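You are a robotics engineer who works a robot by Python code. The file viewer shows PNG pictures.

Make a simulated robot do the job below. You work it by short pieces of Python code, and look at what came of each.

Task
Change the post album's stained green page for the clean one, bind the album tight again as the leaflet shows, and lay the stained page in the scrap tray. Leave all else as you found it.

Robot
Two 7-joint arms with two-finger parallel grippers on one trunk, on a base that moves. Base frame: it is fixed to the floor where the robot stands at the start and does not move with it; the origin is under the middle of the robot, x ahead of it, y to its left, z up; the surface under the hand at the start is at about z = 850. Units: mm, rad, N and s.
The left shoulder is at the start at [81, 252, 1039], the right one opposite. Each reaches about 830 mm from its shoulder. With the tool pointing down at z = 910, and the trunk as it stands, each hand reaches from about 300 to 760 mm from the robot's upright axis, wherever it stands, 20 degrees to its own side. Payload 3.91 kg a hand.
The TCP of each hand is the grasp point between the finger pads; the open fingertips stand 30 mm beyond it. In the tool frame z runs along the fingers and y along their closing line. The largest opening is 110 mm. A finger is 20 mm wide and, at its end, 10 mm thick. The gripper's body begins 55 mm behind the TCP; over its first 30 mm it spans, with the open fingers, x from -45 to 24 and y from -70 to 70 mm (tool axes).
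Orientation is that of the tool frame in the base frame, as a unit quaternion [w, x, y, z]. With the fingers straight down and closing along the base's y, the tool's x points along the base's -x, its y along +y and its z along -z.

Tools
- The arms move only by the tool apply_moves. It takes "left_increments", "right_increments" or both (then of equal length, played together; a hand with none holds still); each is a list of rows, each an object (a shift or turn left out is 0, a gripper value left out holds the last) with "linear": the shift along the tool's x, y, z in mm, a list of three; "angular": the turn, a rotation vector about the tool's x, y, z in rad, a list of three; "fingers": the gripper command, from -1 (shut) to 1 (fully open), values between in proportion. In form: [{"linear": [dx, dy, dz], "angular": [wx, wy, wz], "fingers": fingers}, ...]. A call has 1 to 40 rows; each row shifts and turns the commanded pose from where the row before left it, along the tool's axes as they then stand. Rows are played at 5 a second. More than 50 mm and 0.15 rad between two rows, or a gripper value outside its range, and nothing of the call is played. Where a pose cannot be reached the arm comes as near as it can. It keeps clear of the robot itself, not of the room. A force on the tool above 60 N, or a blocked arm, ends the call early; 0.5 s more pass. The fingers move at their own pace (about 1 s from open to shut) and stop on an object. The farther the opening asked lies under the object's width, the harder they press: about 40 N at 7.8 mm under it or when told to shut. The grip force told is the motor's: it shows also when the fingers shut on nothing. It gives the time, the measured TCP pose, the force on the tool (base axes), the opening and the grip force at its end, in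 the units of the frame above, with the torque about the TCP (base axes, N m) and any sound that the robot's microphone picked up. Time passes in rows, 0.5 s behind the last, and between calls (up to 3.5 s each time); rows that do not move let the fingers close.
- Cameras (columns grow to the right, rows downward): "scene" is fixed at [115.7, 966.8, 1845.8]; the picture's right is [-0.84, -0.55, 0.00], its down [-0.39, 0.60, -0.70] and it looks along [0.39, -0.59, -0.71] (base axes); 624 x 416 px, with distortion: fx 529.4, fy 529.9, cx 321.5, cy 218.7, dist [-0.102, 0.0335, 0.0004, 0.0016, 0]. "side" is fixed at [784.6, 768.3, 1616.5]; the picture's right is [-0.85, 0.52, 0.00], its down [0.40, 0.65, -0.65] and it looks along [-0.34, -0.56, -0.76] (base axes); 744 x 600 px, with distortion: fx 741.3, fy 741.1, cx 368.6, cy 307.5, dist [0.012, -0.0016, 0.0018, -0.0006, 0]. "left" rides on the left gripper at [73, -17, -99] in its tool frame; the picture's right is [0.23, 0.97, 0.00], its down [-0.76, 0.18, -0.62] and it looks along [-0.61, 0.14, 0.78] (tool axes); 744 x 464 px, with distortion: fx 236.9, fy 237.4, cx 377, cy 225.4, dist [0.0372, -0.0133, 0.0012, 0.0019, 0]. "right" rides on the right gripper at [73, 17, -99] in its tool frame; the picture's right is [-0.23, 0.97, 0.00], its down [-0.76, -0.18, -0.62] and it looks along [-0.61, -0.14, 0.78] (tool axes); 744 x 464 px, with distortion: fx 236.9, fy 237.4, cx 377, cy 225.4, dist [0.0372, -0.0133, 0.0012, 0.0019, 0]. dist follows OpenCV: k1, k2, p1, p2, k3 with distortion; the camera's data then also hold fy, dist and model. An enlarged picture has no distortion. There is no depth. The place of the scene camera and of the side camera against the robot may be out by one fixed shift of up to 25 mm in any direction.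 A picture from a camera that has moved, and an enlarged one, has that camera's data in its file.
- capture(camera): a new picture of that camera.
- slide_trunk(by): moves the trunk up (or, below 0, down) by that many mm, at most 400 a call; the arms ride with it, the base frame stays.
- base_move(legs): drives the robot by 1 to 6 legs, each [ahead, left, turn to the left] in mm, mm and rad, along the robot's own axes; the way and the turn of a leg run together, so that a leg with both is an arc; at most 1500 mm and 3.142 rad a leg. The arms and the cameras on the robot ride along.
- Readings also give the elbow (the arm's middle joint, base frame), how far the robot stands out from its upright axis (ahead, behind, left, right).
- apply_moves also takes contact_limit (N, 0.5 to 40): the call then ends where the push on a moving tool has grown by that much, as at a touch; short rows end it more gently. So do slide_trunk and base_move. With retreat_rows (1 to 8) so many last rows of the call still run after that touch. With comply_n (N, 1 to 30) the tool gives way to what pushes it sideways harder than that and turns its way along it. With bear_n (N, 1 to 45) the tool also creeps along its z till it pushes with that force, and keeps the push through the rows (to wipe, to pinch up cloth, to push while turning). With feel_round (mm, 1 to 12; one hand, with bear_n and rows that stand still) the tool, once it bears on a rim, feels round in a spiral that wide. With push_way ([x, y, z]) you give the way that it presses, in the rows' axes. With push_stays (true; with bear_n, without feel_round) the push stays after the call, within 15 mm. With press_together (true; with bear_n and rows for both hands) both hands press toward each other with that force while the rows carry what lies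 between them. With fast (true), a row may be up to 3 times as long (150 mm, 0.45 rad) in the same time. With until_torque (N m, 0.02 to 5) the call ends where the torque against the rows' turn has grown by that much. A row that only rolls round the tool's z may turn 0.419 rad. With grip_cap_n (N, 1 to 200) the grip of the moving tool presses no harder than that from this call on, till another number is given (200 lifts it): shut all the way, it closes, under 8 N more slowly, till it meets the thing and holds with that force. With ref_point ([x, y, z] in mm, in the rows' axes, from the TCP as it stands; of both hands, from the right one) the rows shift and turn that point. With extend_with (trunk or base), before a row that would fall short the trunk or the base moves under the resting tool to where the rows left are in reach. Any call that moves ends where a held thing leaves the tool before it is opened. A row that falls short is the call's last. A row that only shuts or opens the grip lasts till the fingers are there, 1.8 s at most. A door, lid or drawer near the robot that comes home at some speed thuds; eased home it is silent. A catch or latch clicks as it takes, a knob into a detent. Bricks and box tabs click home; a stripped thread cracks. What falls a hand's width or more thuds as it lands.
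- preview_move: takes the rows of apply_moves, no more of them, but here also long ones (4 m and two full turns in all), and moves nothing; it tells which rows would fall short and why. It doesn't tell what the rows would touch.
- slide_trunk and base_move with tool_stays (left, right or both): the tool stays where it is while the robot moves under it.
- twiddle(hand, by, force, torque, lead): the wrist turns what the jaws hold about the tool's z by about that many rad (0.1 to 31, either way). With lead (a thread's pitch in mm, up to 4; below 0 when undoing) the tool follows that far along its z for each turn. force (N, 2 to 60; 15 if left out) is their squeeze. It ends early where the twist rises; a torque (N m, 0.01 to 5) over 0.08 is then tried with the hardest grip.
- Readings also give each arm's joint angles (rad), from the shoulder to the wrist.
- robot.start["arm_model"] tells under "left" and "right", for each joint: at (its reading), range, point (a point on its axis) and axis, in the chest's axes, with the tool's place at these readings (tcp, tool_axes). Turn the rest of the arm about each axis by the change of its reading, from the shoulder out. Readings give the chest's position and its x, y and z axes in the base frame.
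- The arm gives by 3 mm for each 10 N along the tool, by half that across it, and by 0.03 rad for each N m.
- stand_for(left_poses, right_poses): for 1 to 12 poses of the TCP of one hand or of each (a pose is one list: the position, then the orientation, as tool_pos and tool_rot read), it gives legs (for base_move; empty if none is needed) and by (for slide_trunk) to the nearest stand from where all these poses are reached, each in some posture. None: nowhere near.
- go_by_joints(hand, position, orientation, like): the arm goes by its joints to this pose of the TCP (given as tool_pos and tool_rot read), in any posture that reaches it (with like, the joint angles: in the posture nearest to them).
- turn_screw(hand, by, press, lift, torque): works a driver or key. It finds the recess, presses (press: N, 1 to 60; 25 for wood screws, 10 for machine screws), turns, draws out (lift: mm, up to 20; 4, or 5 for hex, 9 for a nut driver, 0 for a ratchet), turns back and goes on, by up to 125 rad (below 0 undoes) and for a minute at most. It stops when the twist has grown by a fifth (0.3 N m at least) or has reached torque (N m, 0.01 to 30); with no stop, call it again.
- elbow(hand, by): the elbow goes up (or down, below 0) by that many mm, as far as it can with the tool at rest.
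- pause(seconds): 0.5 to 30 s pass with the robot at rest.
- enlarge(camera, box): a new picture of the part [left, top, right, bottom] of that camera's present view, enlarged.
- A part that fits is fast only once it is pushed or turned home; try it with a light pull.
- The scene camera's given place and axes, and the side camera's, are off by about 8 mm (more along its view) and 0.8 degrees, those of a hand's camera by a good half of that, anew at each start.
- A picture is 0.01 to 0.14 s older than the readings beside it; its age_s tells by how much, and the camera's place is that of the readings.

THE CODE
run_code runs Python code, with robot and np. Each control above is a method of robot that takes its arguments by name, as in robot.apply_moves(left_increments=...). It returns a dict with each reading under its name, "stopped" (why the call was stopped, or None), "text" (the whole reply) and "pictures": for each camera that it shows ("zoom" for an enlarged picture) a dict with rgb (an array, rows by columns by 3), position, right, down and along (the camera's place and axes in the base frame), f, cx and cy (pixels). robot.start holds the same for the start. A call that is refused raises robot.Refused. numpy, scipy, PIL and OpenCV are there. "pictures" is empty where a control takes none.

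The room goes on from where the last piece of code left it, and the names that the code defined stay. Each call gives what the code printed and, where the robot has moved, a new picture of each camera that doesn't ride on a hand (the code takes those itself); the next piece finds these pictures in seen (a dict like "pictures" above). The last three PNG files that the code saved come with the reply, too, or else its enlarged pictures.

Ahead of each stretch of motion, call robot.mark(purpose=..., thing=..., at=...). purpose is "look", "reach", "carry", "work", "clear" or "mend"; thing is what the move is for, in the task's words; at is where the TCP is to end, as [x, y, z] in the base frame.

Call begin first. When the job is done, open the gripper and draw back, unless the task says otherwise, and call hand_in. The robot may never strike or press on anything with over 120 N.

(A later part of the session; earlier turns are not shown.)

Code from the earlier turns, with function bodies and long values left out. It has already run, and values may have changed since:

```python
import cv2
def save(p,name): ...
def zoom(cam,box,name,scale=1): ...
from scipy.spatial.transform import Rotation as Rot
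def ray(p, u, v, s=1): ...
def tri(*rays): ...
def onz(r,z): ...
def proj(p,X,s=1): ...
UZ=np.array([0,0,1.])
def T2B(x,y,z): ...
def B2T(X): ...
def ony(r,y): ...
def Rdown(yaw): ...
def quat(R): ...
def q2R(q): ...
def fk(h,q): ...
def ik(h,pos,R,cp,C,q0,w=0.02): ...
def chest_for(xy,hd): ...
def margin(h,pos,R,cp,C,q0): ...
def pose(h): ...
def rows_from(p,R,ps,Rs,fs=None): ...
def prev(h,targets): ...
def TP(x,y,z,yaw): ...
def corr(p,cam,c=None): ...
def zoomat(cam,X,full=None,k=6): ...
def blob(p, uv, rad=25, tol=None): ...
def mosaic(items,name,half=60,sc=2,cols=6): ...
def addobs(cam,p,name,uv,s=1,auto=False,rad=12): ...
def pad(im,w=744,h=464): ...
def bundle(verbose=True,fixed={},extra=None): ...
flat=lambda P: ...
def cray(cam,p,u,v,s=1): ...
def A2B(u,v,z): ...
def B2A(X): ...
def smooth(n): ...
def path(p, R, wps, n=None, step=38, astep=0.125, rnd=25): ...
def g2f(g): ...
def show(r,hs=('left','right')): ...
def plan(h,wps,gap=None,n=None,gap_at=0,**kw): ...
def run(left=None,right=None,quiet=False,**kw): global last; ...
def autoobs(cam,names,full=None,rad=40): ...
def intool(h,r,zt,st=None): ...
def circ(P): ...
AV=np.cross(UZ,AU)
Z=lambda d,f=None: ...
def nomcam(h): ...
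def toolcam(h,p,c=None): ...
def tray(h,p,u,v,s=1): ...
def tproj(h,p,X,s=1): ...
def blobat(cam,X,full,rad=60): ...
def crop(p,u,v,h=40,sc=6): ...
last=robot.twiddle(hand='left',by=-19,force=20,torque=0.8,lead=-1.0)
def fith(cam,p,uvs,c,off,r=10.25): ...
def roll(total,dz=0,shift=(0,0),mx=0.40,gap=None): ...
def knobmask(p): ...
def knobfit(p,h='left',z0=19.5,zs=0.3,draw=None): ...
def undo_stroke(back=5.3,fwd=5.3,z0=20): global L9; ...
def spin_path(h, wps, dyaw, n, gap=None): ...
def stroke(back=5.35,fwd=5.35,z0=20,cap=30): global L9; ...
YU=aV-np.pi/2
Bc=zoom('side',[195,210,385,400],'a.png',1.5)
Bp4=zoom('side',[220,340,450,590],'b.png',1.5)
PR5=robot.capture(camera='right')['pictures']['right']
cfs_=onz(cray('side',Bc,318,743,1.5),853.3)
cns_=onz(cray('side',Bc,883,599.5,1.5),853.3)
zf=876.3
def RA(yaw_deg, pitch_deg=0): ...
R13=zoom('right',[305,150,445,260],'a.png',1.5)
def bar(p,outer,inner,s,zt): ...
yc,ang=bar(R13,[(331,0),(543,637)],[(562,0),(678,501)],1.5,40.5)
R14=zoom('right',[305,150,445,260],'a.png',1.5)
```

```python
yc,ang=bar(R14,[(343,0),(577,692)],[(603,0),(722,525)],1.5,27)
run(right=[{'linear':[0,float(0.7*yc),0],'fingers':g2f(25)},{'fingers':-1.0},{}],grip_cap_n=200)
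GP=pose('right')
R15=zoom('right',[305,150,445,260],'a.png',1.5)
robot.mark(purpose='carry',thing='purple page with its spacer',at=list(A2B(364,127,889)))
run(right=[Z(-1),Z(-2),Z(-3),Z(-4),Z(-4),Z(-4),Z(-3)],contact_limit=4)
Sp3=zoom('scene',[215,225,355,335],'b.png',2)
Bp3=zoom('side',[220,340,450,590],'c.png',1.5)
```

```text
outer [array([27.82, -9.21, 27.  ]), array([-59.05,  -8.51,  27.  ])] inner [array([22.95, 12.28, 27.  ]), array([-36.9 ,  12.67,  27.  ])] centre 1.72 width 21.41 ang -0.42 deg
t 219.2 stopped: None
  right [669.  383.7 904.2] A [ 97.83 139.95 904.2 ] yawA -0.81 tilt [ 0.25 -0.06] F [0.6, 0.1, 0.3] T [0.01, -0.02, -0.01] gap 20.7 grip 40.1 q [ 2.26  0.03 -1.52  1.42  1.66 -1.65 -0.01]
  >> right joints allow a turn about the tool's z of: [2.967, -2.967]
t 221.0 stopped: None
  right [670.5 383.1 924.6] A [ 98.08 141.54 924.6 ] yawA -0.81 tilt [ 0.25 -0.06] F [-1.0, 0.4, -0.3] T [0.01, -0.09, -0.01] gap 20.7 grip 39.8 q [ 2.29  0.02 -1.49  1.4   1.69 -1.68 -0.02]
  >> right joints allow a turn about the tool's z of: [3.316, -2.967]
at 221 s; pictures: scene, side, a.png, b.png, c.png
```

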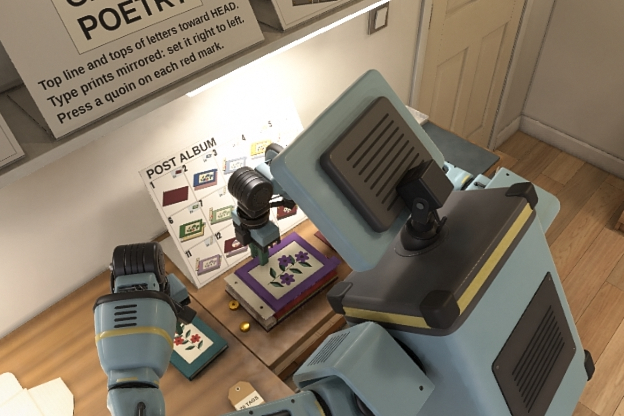

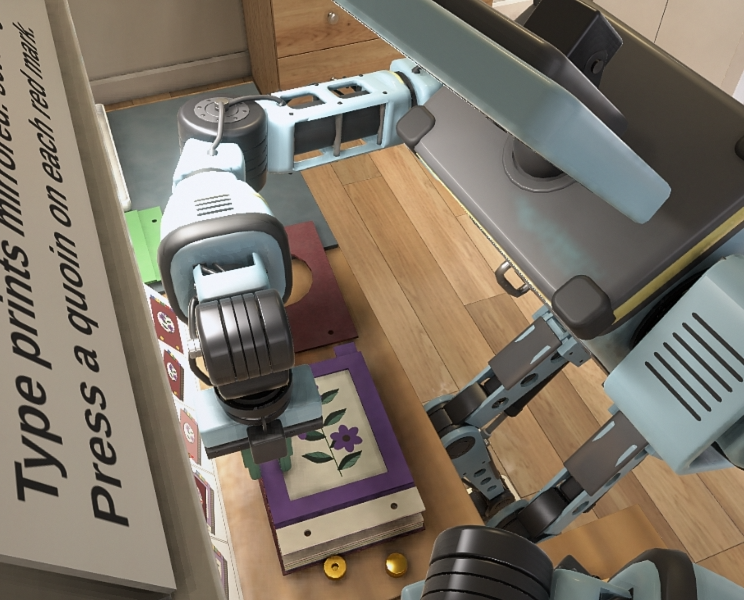

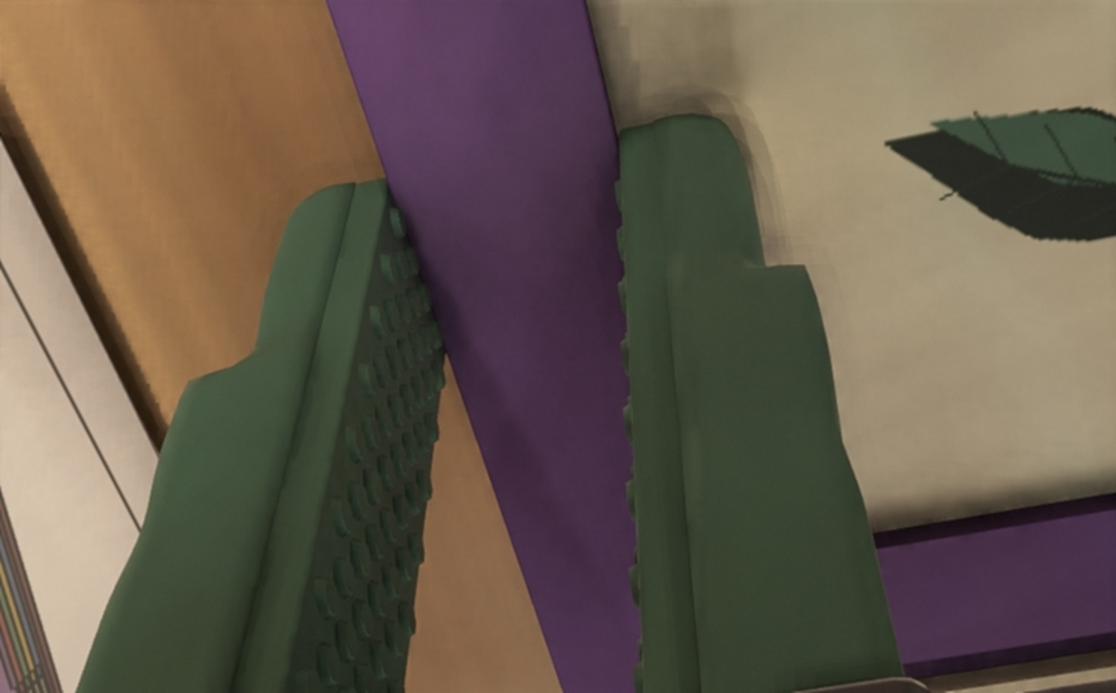

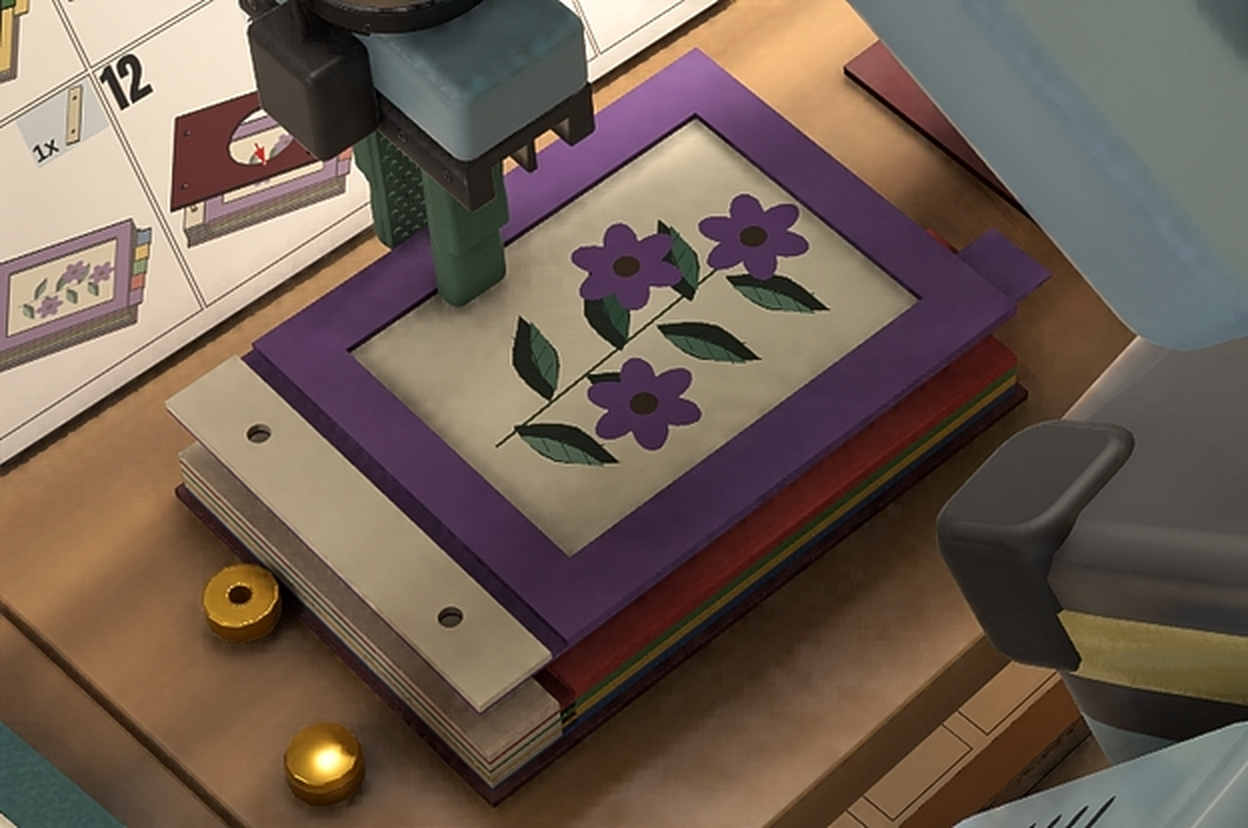

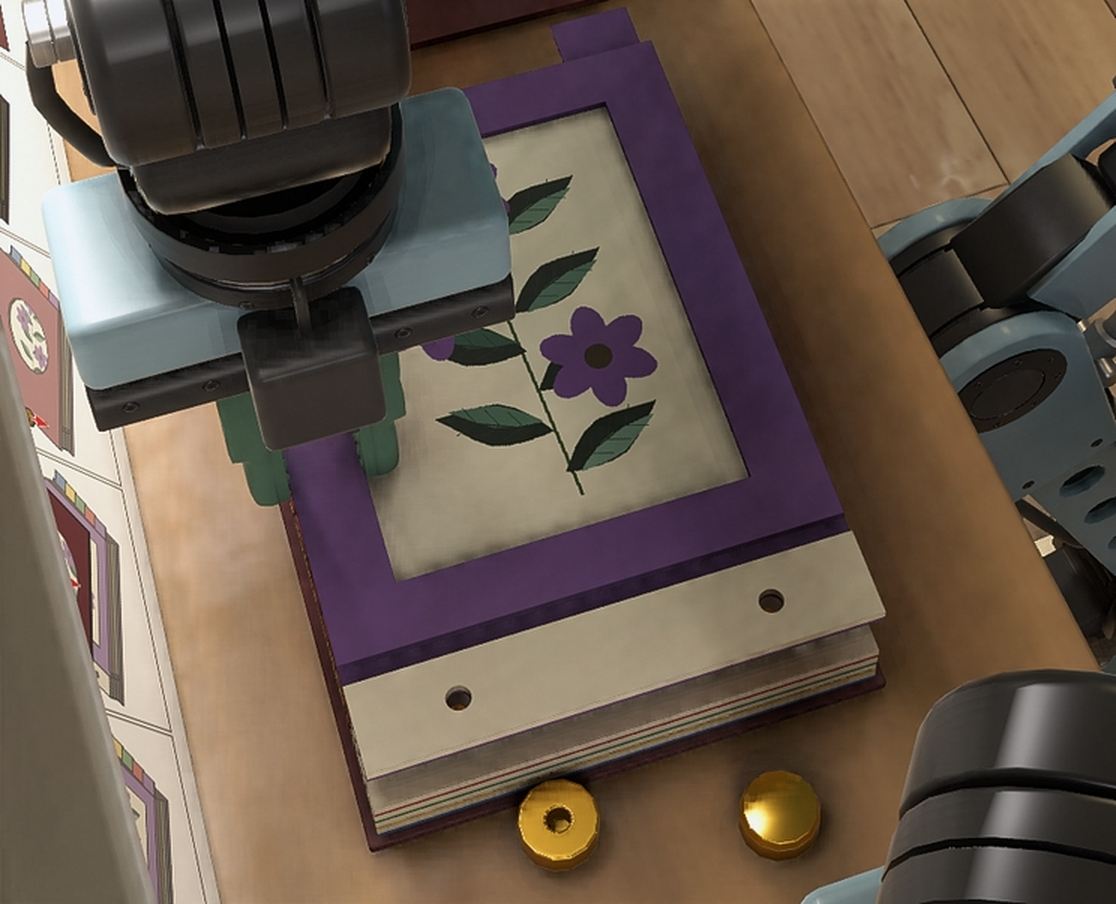

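```python
rows=plan('right',[(A2B(135,140.5,924),RA(-0.7)),(A2B(335,129.5,914),RA(-0.7,2.2)),(A2B(364.5,128.5,895),RA(-0.7,2.46))],n=10,rnd=14)
print(np.round([np.linalg.norm(r['linear']) for r in rows]))
r=run(right=rows); assert r['stopped'] is None
run(right=[Z(1.5),Z(1.2)]+[Z(0.7)]*12,contact_limit=2)
Bc2=zoom('side',[195,210,385,400],'a.png',1.5)
R16=zoom('right',[305,150,445,260],'b.png',1.5)
```

```text
[ 8. 24. 35. 35. 35. 35. 35. 34. 24.  8.]
t 223.4 stopped: None
  right [601.4 124.5 894.6] A [365.56 131.21 894.6 ] yawA -0.74 tilt [2.51 0.18] F [-0.1, 0.2, -0.3] T [0.04, -0.04, 0.02] gap 20.7 grip 40.2 q [ 2.23  0.82 -1.5   2.09  1.67 -1.7  -0.14]
  >> right joints allow a turn about the tool's z of: [3.142, -2.793]
t 225.0 stopped: stopped in row 6 (right hand): the force on the tool changed by as much as was asked; the commanded pose now lies on the row's line, as far along as the tool got
  right [601.  126.1 890.9] A [364.09 130.46 890.9 ] yawA -0.65 tilt [2.59 0.11] F [0.4, 0.5, 0.0] T [-0.1, -0.01, -0.06] gap 20.7 grip 39.7 q [ 2.23  0.81 -1.5   2.09  1.66 -1.7  -0.13]
  >> right joints allow a turn about the tool's z of: [3.142, -2.793]
  >> stopped in row 6 (right hand): the force on the tool changed by as much as was asked; the commanded pose now lies on the row's line, as far along as the tool got
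at 225 s; pictures: scene, side, a.png, b.png
```

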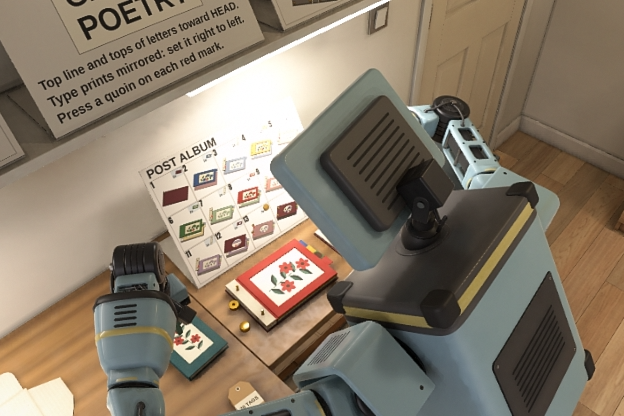

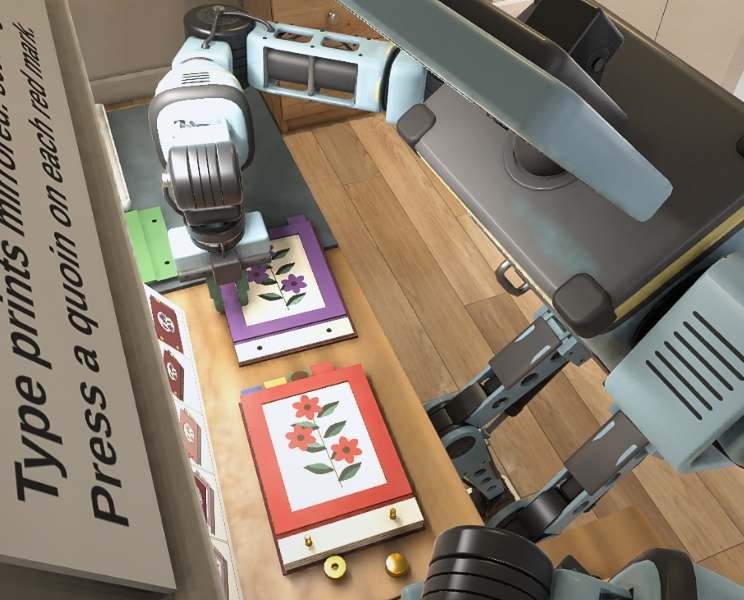

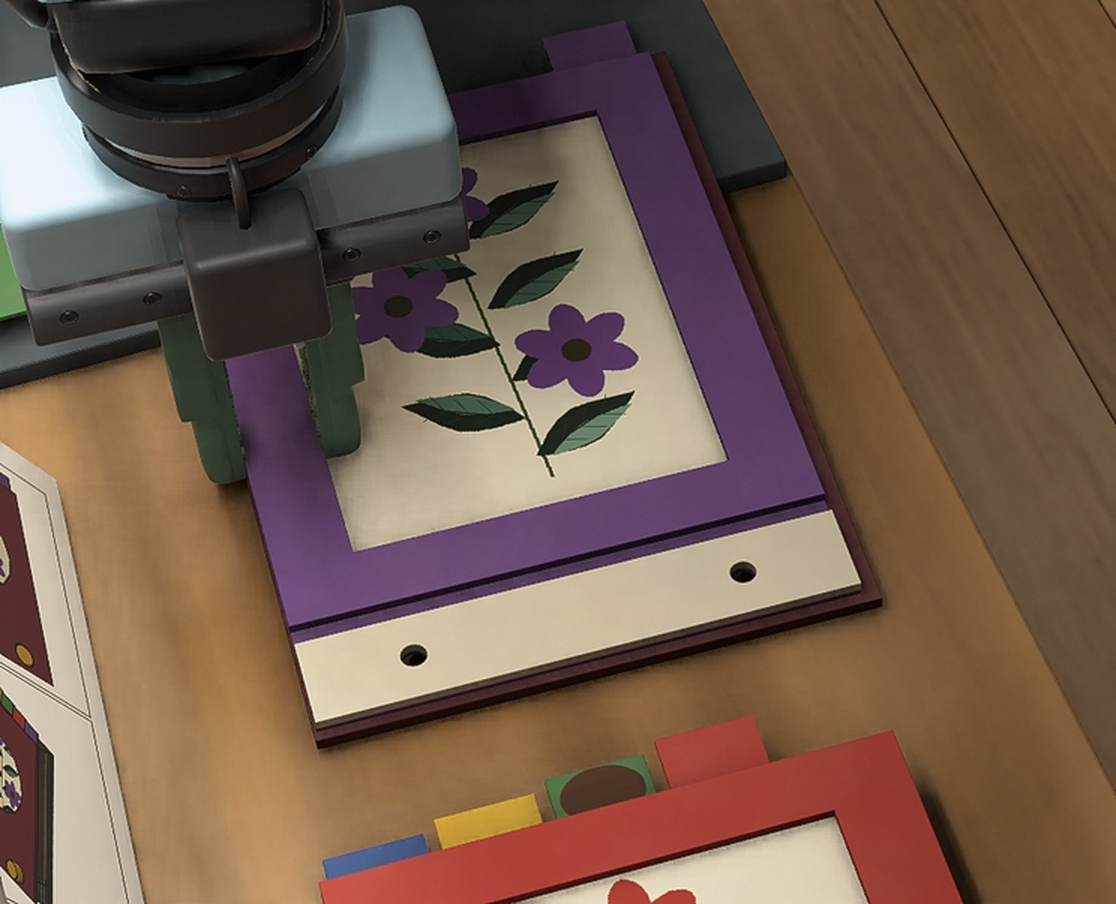

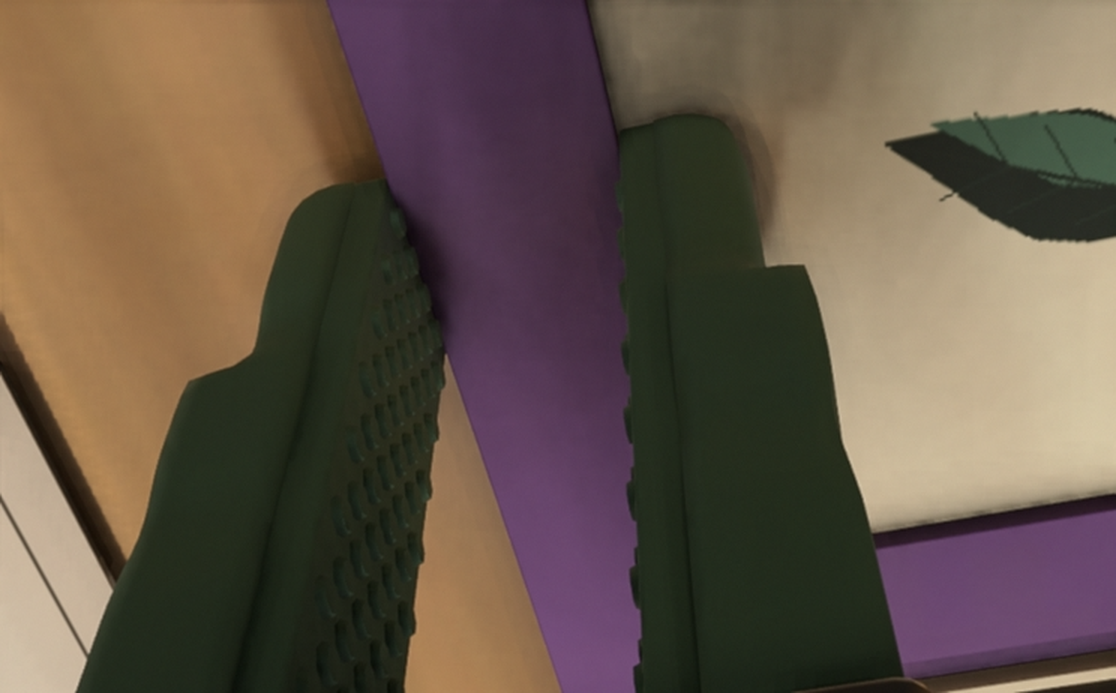

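```python
SP=pose('right')
robot.mark(purpose='clear',thing='purple page',at=list(A2B(364,130,905)))
run(right=[Z(-0.4),{'fingers':g2f(30)},Z(-4)],quiet=True)
robot.mark(purpose='reach',thing='red page',at=list(A2B(98,140.4,899)))
run(right=plan('right',[(A2B(345,132,920),RA(-0.5,1.5)),(A2B(125,140.4,920),RA(-0.4)),(A2B(98,140.4,911),RA(-0.4))],gap=34,rnd=14,n=11))
R13=zoom('right',[305,150,445,260],'a.png',1.5)
Bc3=zoom('side',[195,210,385,400],'b.png',1.5)
```

```text
t 228.9 stopped: None
  right [669.2 384.4 913.3] A [ 97.1  139.99 913.3 ] yawA -0.08 tilt [0. 0.] F [-0.1, -0.2, -0.4] T [0.02, 0.01, 0.03] gap 34.5 grip 0.1 q [ 2.28  0.03 -1.5   1.42  1.68 -1.66 -0.02]
  >> right joints allow a turn about the tool's z of: [2.967, -2.967]
at 229 s; pictures: scene, side, a.png, b.png
```

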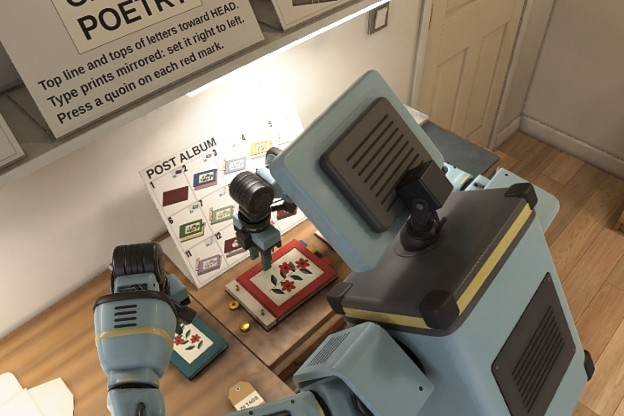

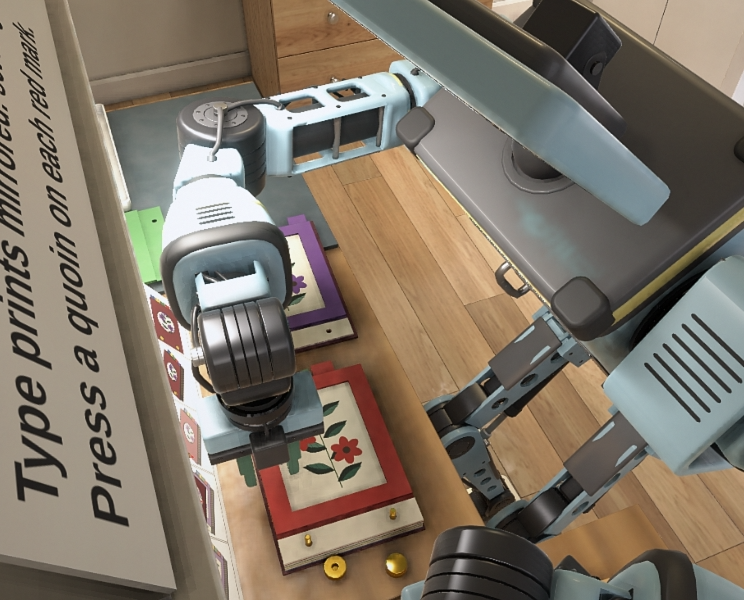

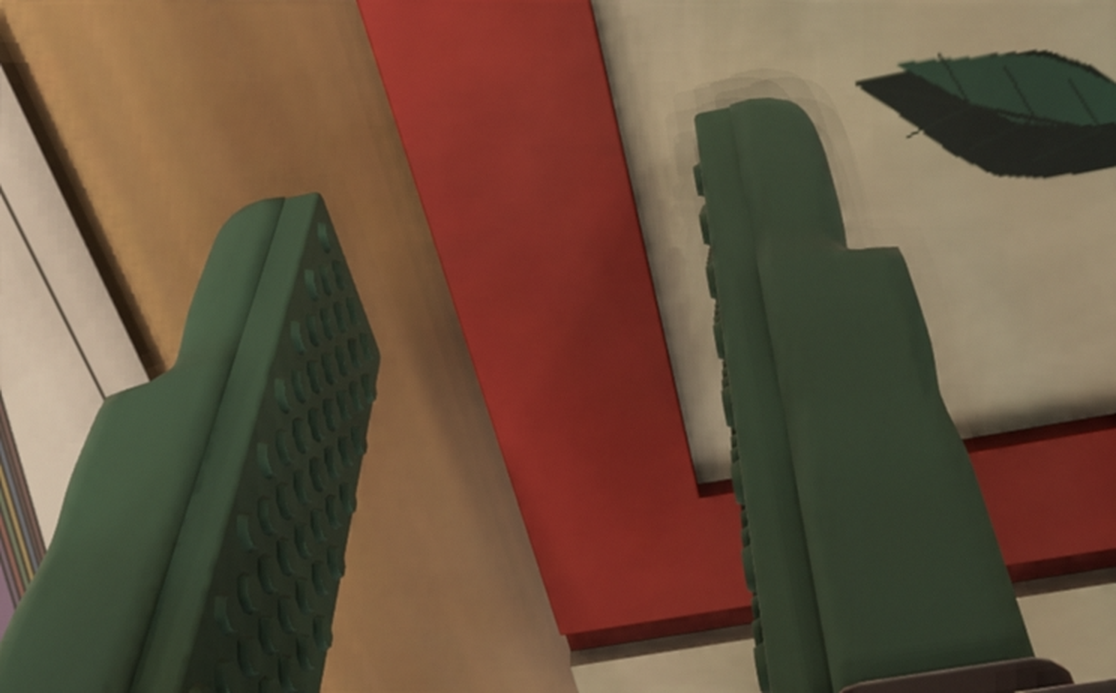

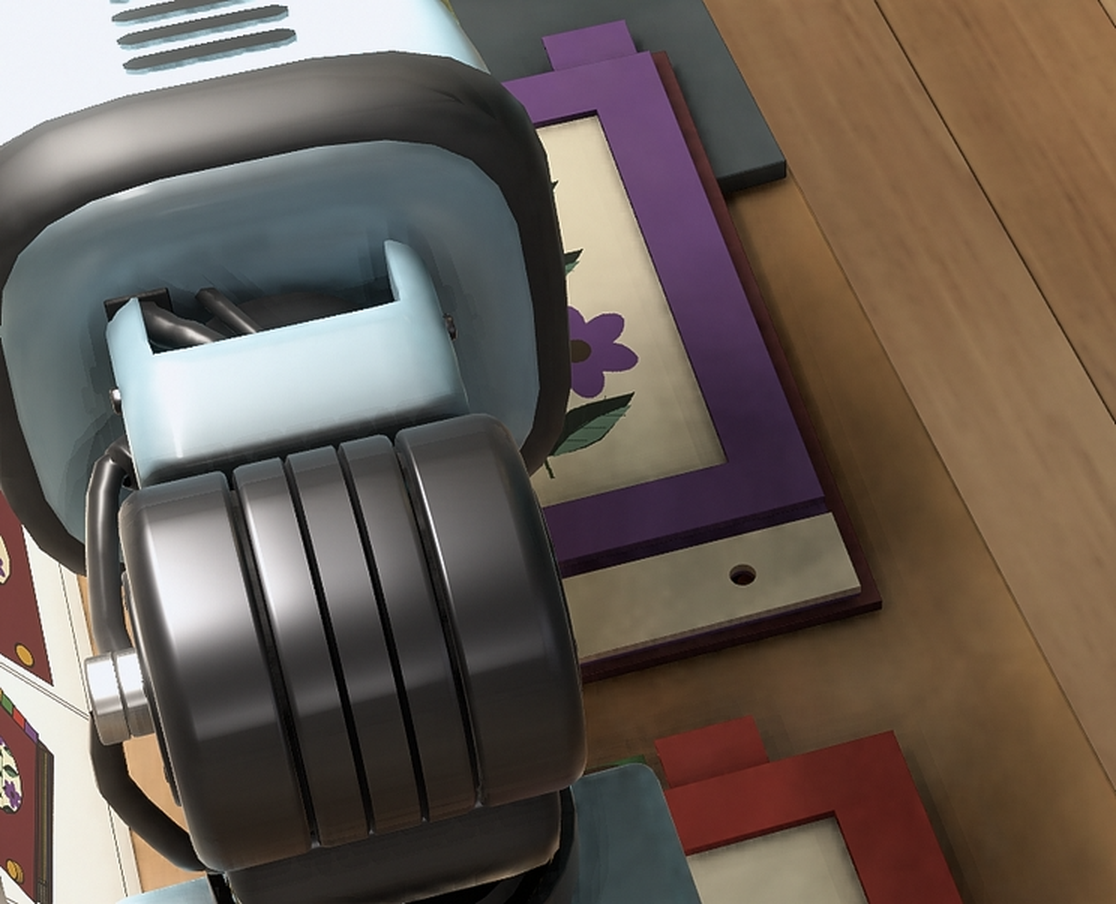

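```python
yc,ang=bar(R13,[(357,0),(562,633)],[(589,0),(700,497)],1.5,41)
run(right=[{'linear':[0,float(yc*0.6),5],'angular':[0,0,float(ang)],'fingers':g2f(30)},{'linear':[0,float(yc*0.4),4]},Z(2)]+[Z(0.7)]*9,contact_limit=2)
assert last['stopped'] and abs(pose('right')[0][2]-898.9)<2.3
R14=zoom('right',[305,150,445,260],'a.png',1.5)
def edges(p,rows_,x0,x1):
    # transitions of the bar along image rows (saved scale 1)
    out=[]
    for v in rows_:
        im=cv2.GaussianBlur(p['rgb'].astype(np.float32),(0,0),1.0)[v]; g=np.linalg.norm(im[2:]-im[:-2],axis=1)
        out.append([int(a+1+np.argmax(g[a:b])) for a,b in zip(x0(v),x1(v))])
    return out
def barauto(p,zt,rows_=(5,50)):
    im=cv2.GaussianBlur(p['rgb'].astype(np.float32),(0,0),1.0); ys=[]
    for v in rows_:
        ref=im[v,325]; dd=np.linalg.norm(im[v]/im[v].sum(1,keepdims=True)-ref/ref.sum(),axis=1)
        l=325
        while dd[l]<0.5*np.median(dd[170:195]) and l>150: l-=1
        r_=325
        while dd[r_]<0.5*np.median(dd[440:452]) and r_<470: r_+=1
        ys.append([onz(tray('right',p,l+0.5,v),zt)[1],onz(tray('right',p,r_-0.5,v),zt)[1]])
    ys=np.array(ys); print('bar',ys.round(2).tolist()); return ys.mean()
yc=barauto(R14,27); assert abs(yc)<2.5
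run(right=[{'linear':[0,float(0.7*yc),0],'fingers':g2f(25)},{'fingers':-1.0},{}])
GR=pose('right')
robot.mark(purpose='carry',thing='red page with its spacer',at=list(A2B(364,130,894)))
run(right=[Z(-1),Z(-2),Z(-3),Z(-4),Z(-4),Z(-4),Z(-4),Z(-3)],contact_limit=4)
Sp3=zoom('scene',[215,225,355,335],'b.png',2)
Bp3=zoom('side',[220,340,450,590],'c.png',1.5)
```

```text
outer [array([ 22.83, -11.29,  41.  ]), array([-62.42, -11.27,  41.  ])] inner [array([17.99, 10.04, 41.  ]), array([-43.99,   9.91,  41.  ])] centre -0.64 width 21.29 ang 0.05 deg
t 231.2 stopped: stopped in row 9 (right hand): the force on the tool changed by as much as was asked; the commanded pose now lies on the row's line, as far along as the tool got
  right [671.  384.6 899.1] A [ 96.51 141.7  899.1 ] yawA -0.08 tilt [0. 0.] F [0.5, -1.0, 0.3] T [0.0, -0.05, 0.0] gap 30.4 grip 0.2 q [ 2.25  0.03 -1.51  1.42  1.65 -1.64 -0.02]
  >> right joints allow a turn about the tool's z of: [2.967, -2.967]
  >> stopped in row 9 (right hand): the force on the tool changed by as much as was asked; the commanded pose now lies on the row's line, as far along as the tool got
bar [[-10.41, 11.1], [-10.43, 11.08]]
t 232.4 stopped: None
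  right [670.9 384.7 899.1] A [ 96.44 141.58 899.1 ] yawA -0.08 tilt [0. 0.] F [0.4, -0.8, 0.0] T [-0.01, -0.02, 0.01] gap 20.5 grip 39.7 q [ 2.25  0.03 -1.51  1.42  1.65 -1.64 -0.02]
  >> right joints allow a turn about the tool's z of: [2.967, -2.967]
t 234.6 stopped: None
  right [670.3 382.4 924.3] A [ 98.81 141.5  924.3 ] yawA -0.08 tilt [0. 0.] F [-0.2, -0.1, -0.8] T [0.02, 0.0, -0.02] gap 0.0 grip 28.5 q [ 2.29  0.02 -1.48  1.41  1.68 -1.68 -0.03]
  >> right joints allow a turn about the tool's z of: [3.316, -2.967]
at 235 s; pictures: scene, side, a.png, b.png, c.png
```

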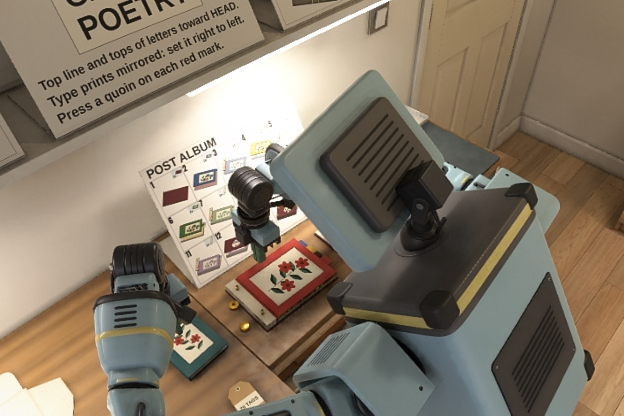

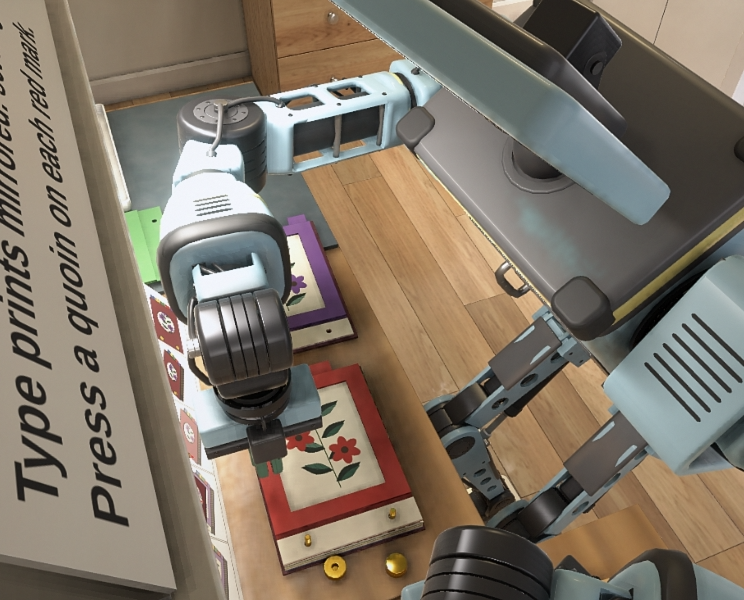

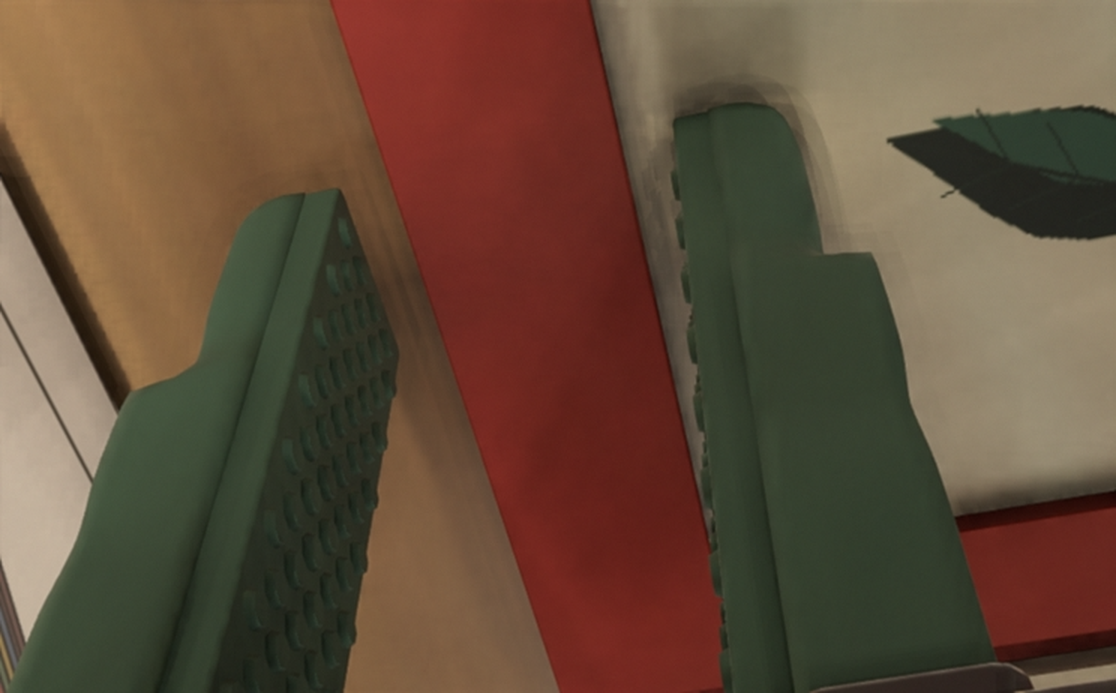

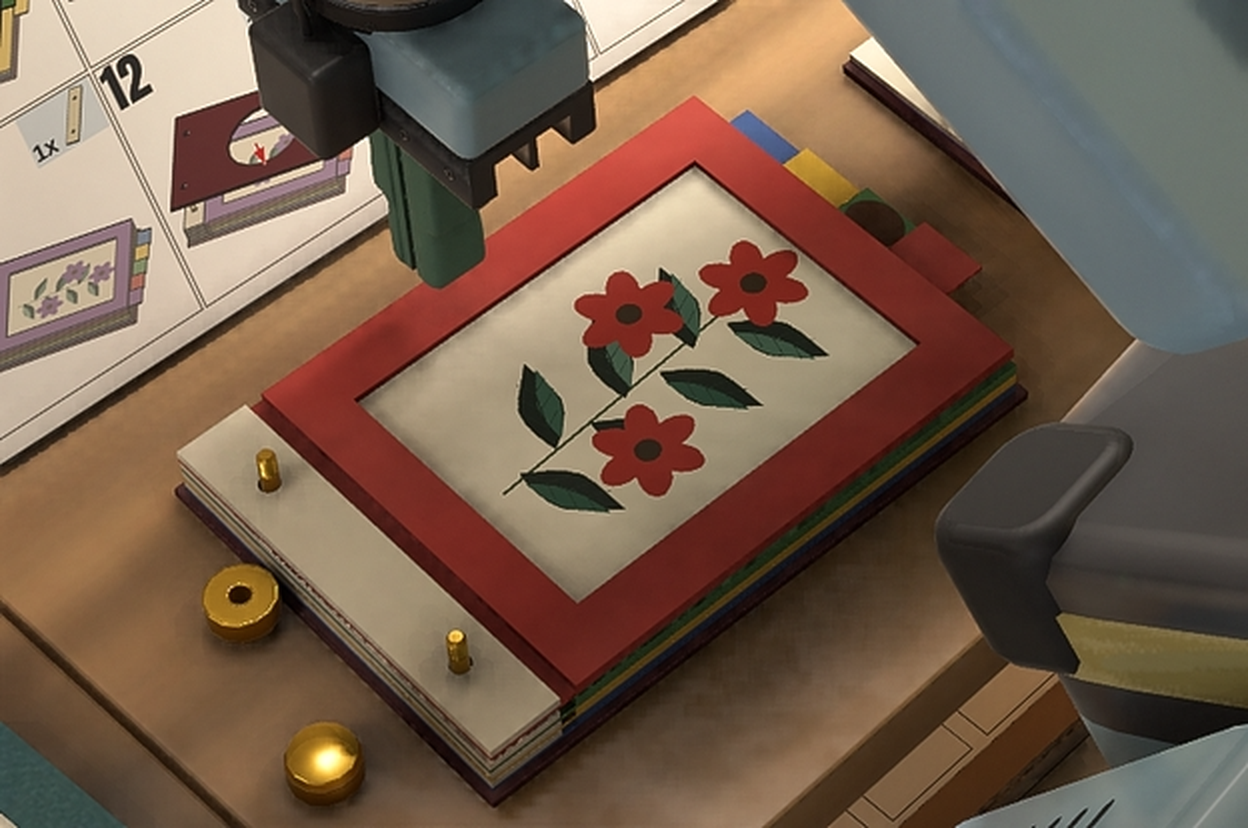

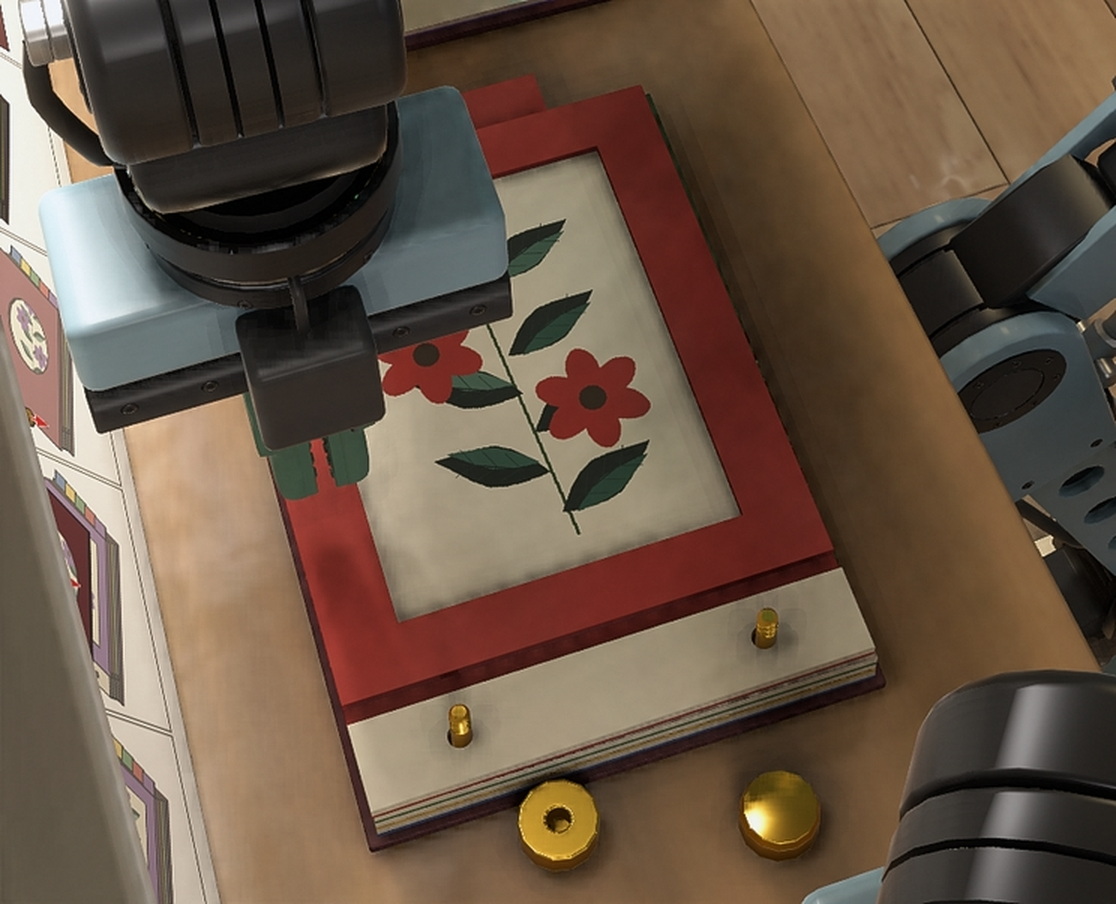

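```python
print(last['text'][-500:])
Z1=zoom('scene',[250,290,320,336],'a.png',2)
Z2=zoom('left',[75,5,200,190],'b.png',2)
Z3=zoom('right',[305,130,445,260],'c.png',1.5)
```

```text
orque: [0.02, 0.0, -0.02]
right_finger_gap: 0.0
right_grip_force: 28.5
right_joint angles: [2.288, 0.024, -1.48, 1.405, 1.679, -1.681, -0.03]
right_elbow: [564.5, 97.3, 1079.5]
right joints allow a turn about the tool's z of: [3.316, -2.967]
trunk travel left (down, up): [-293.0, 221.0]
robot x, y, heading: [171.0, 355.4, -0.076]
stands out: [554.0, 317.0, 616.0, 310.0]
chest position: [235.2, 352.5, 1044.3]
chest axes: [[0.827, -0.0632, -0.5586], [0.0762, 0.9971, 0.0], [0.557, -0.0425, 0.8294]]
at 235 s; pictures: a.png, b.png, c.png
```

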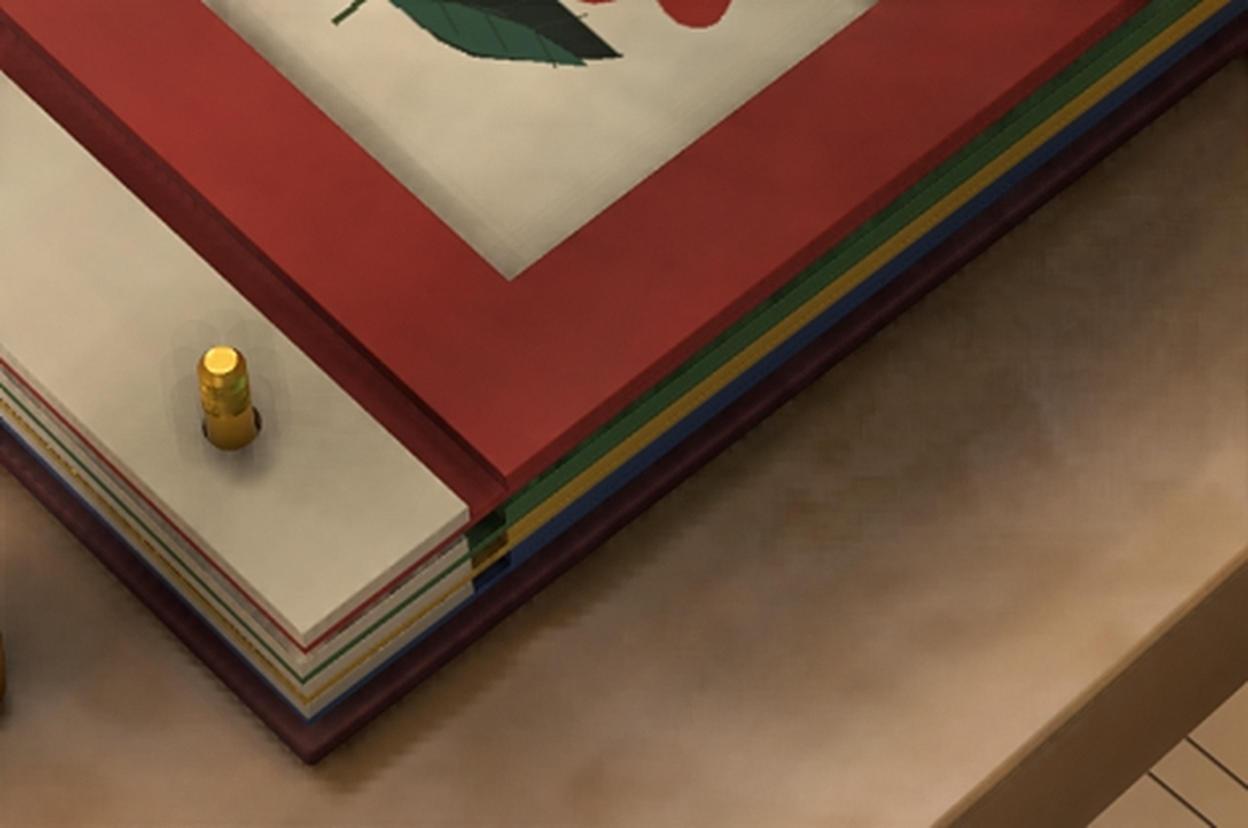

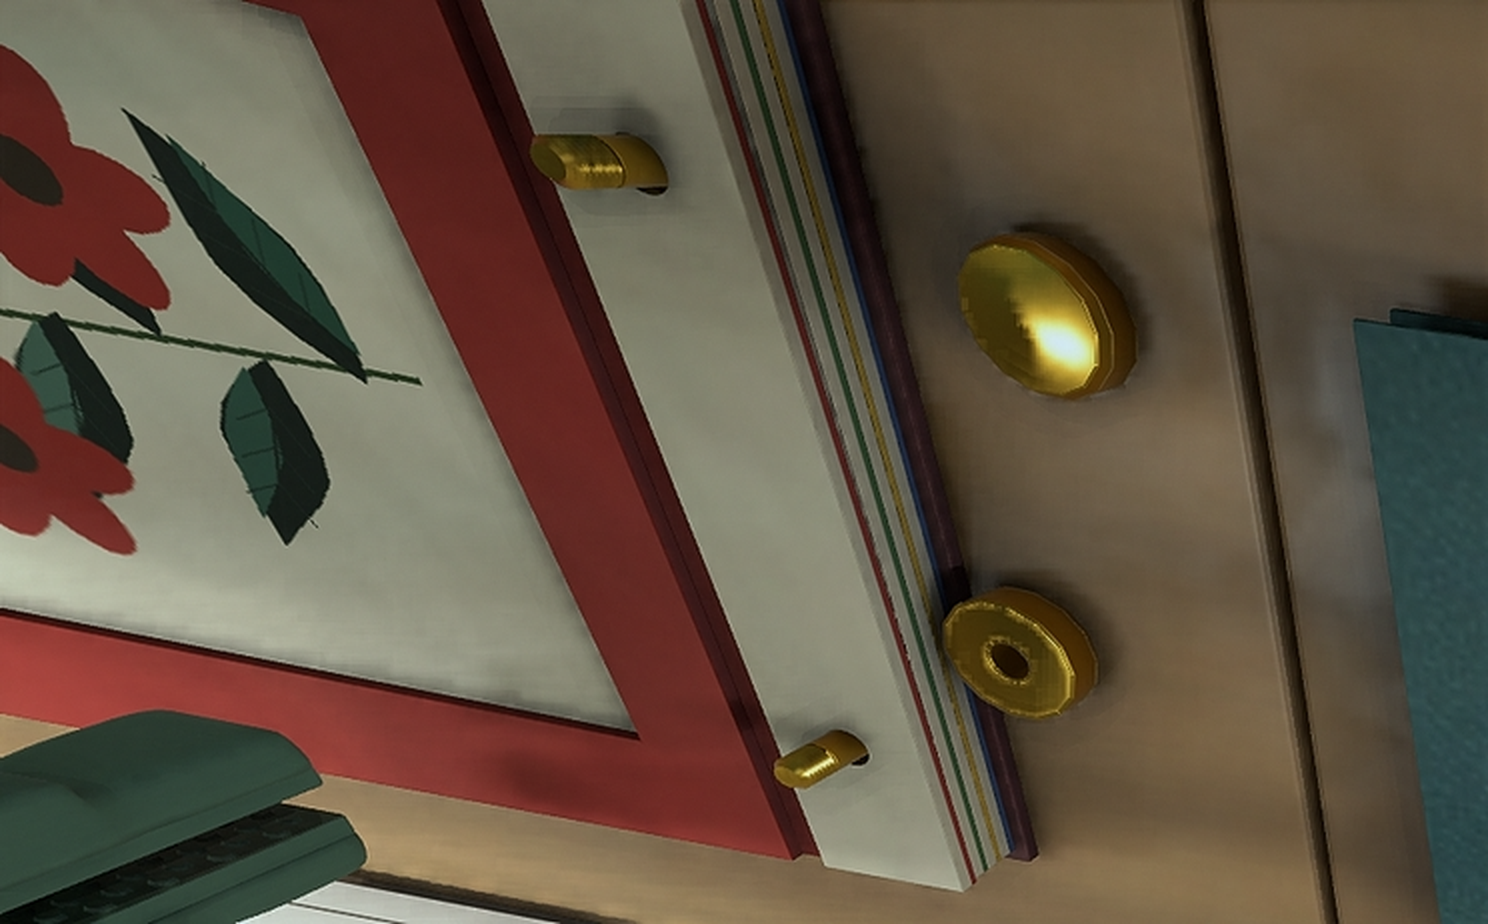

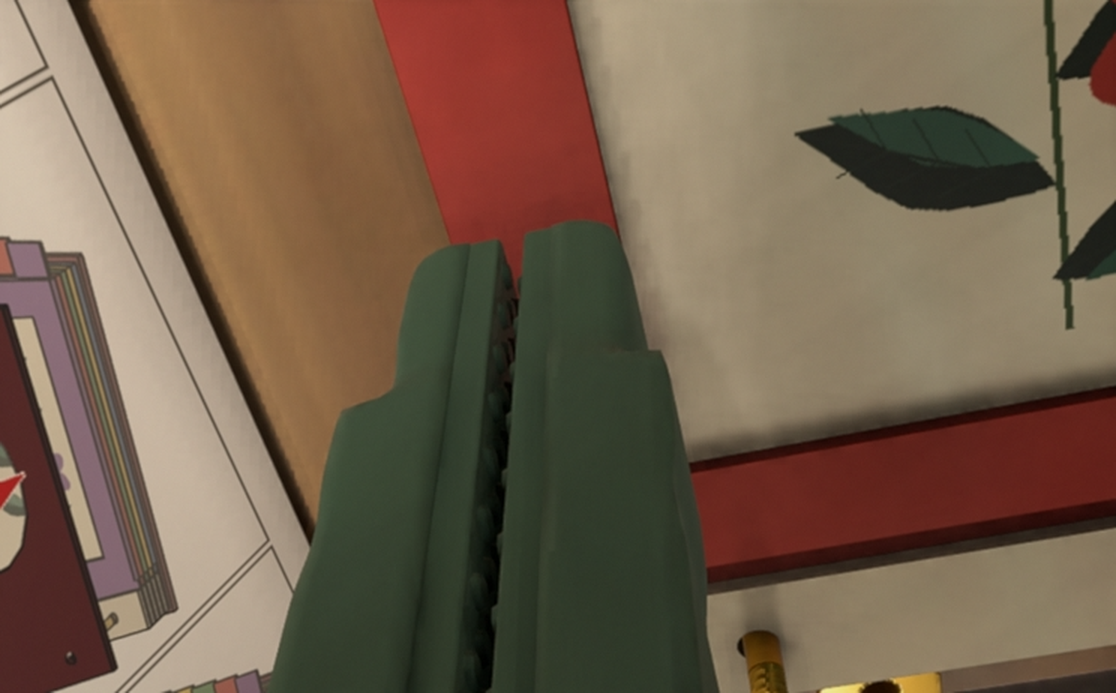

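```python
yc,ang=bar(Z3,[(374,0),(451,243)],[(565,0),(617,233)],1.5,52.3)
robot.mark(purpose='mend',thing='red page',at=list(A2B(97,141.5,899)))
run(right=[{'linear':[0,float(yc*0.5),4],'angular':[0,0,float(ang)],'fingers':g2f(31)},{'linear':[0,float(yc*0.5),9]},Z(7)],quiet=True)
run(right=[Z(2)]+[Z(0.7)]*10,contact_limit=2.5)
R14=zoom('right',[305,150,445,260],'a.png',1.5)
yc=barauto(R14,27)
```

```text
outer [array([ 31.09, -11.65,  52.3 ]), array([ -0.11, -11.56,  52.3 ])] inner [array([26.26,  9.64, 52.3 ]), array([-3.46,  9.63, 52.3 ])] centre -0.96 width 21.19 ang -0.07 deg
t 237.7 stopped: stopped in row 8 (right hand): the force on the tool changed by as much as was asked; the commanded pose now lies on the row's line, as far along as the tool got
  right [670.1 384.6 899. ] A [ 96.71 140.82 899.  ] yawA -0.08 tilt [0. 0.] F [-0.2, 0.1, 0.8] T [-0.04, 0.02, 0.0] gap 30.8 grip 0.1 q [ 2.25  0.03 -1.5   1.42  1.64 -1.65 -0.02]
  >> right joints allow a turn about the tool's z of: [2.967, -2.967]
  >> stopped in row 8 (right hand): the force on the tool changed by as much as was asked; the commanded pose now lies on the row's line, as far along as the tool got
bar [[-12.16, 9.48], [-12.09, 9.42]]
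at 238 s; pictures: scene, side, a.png
```

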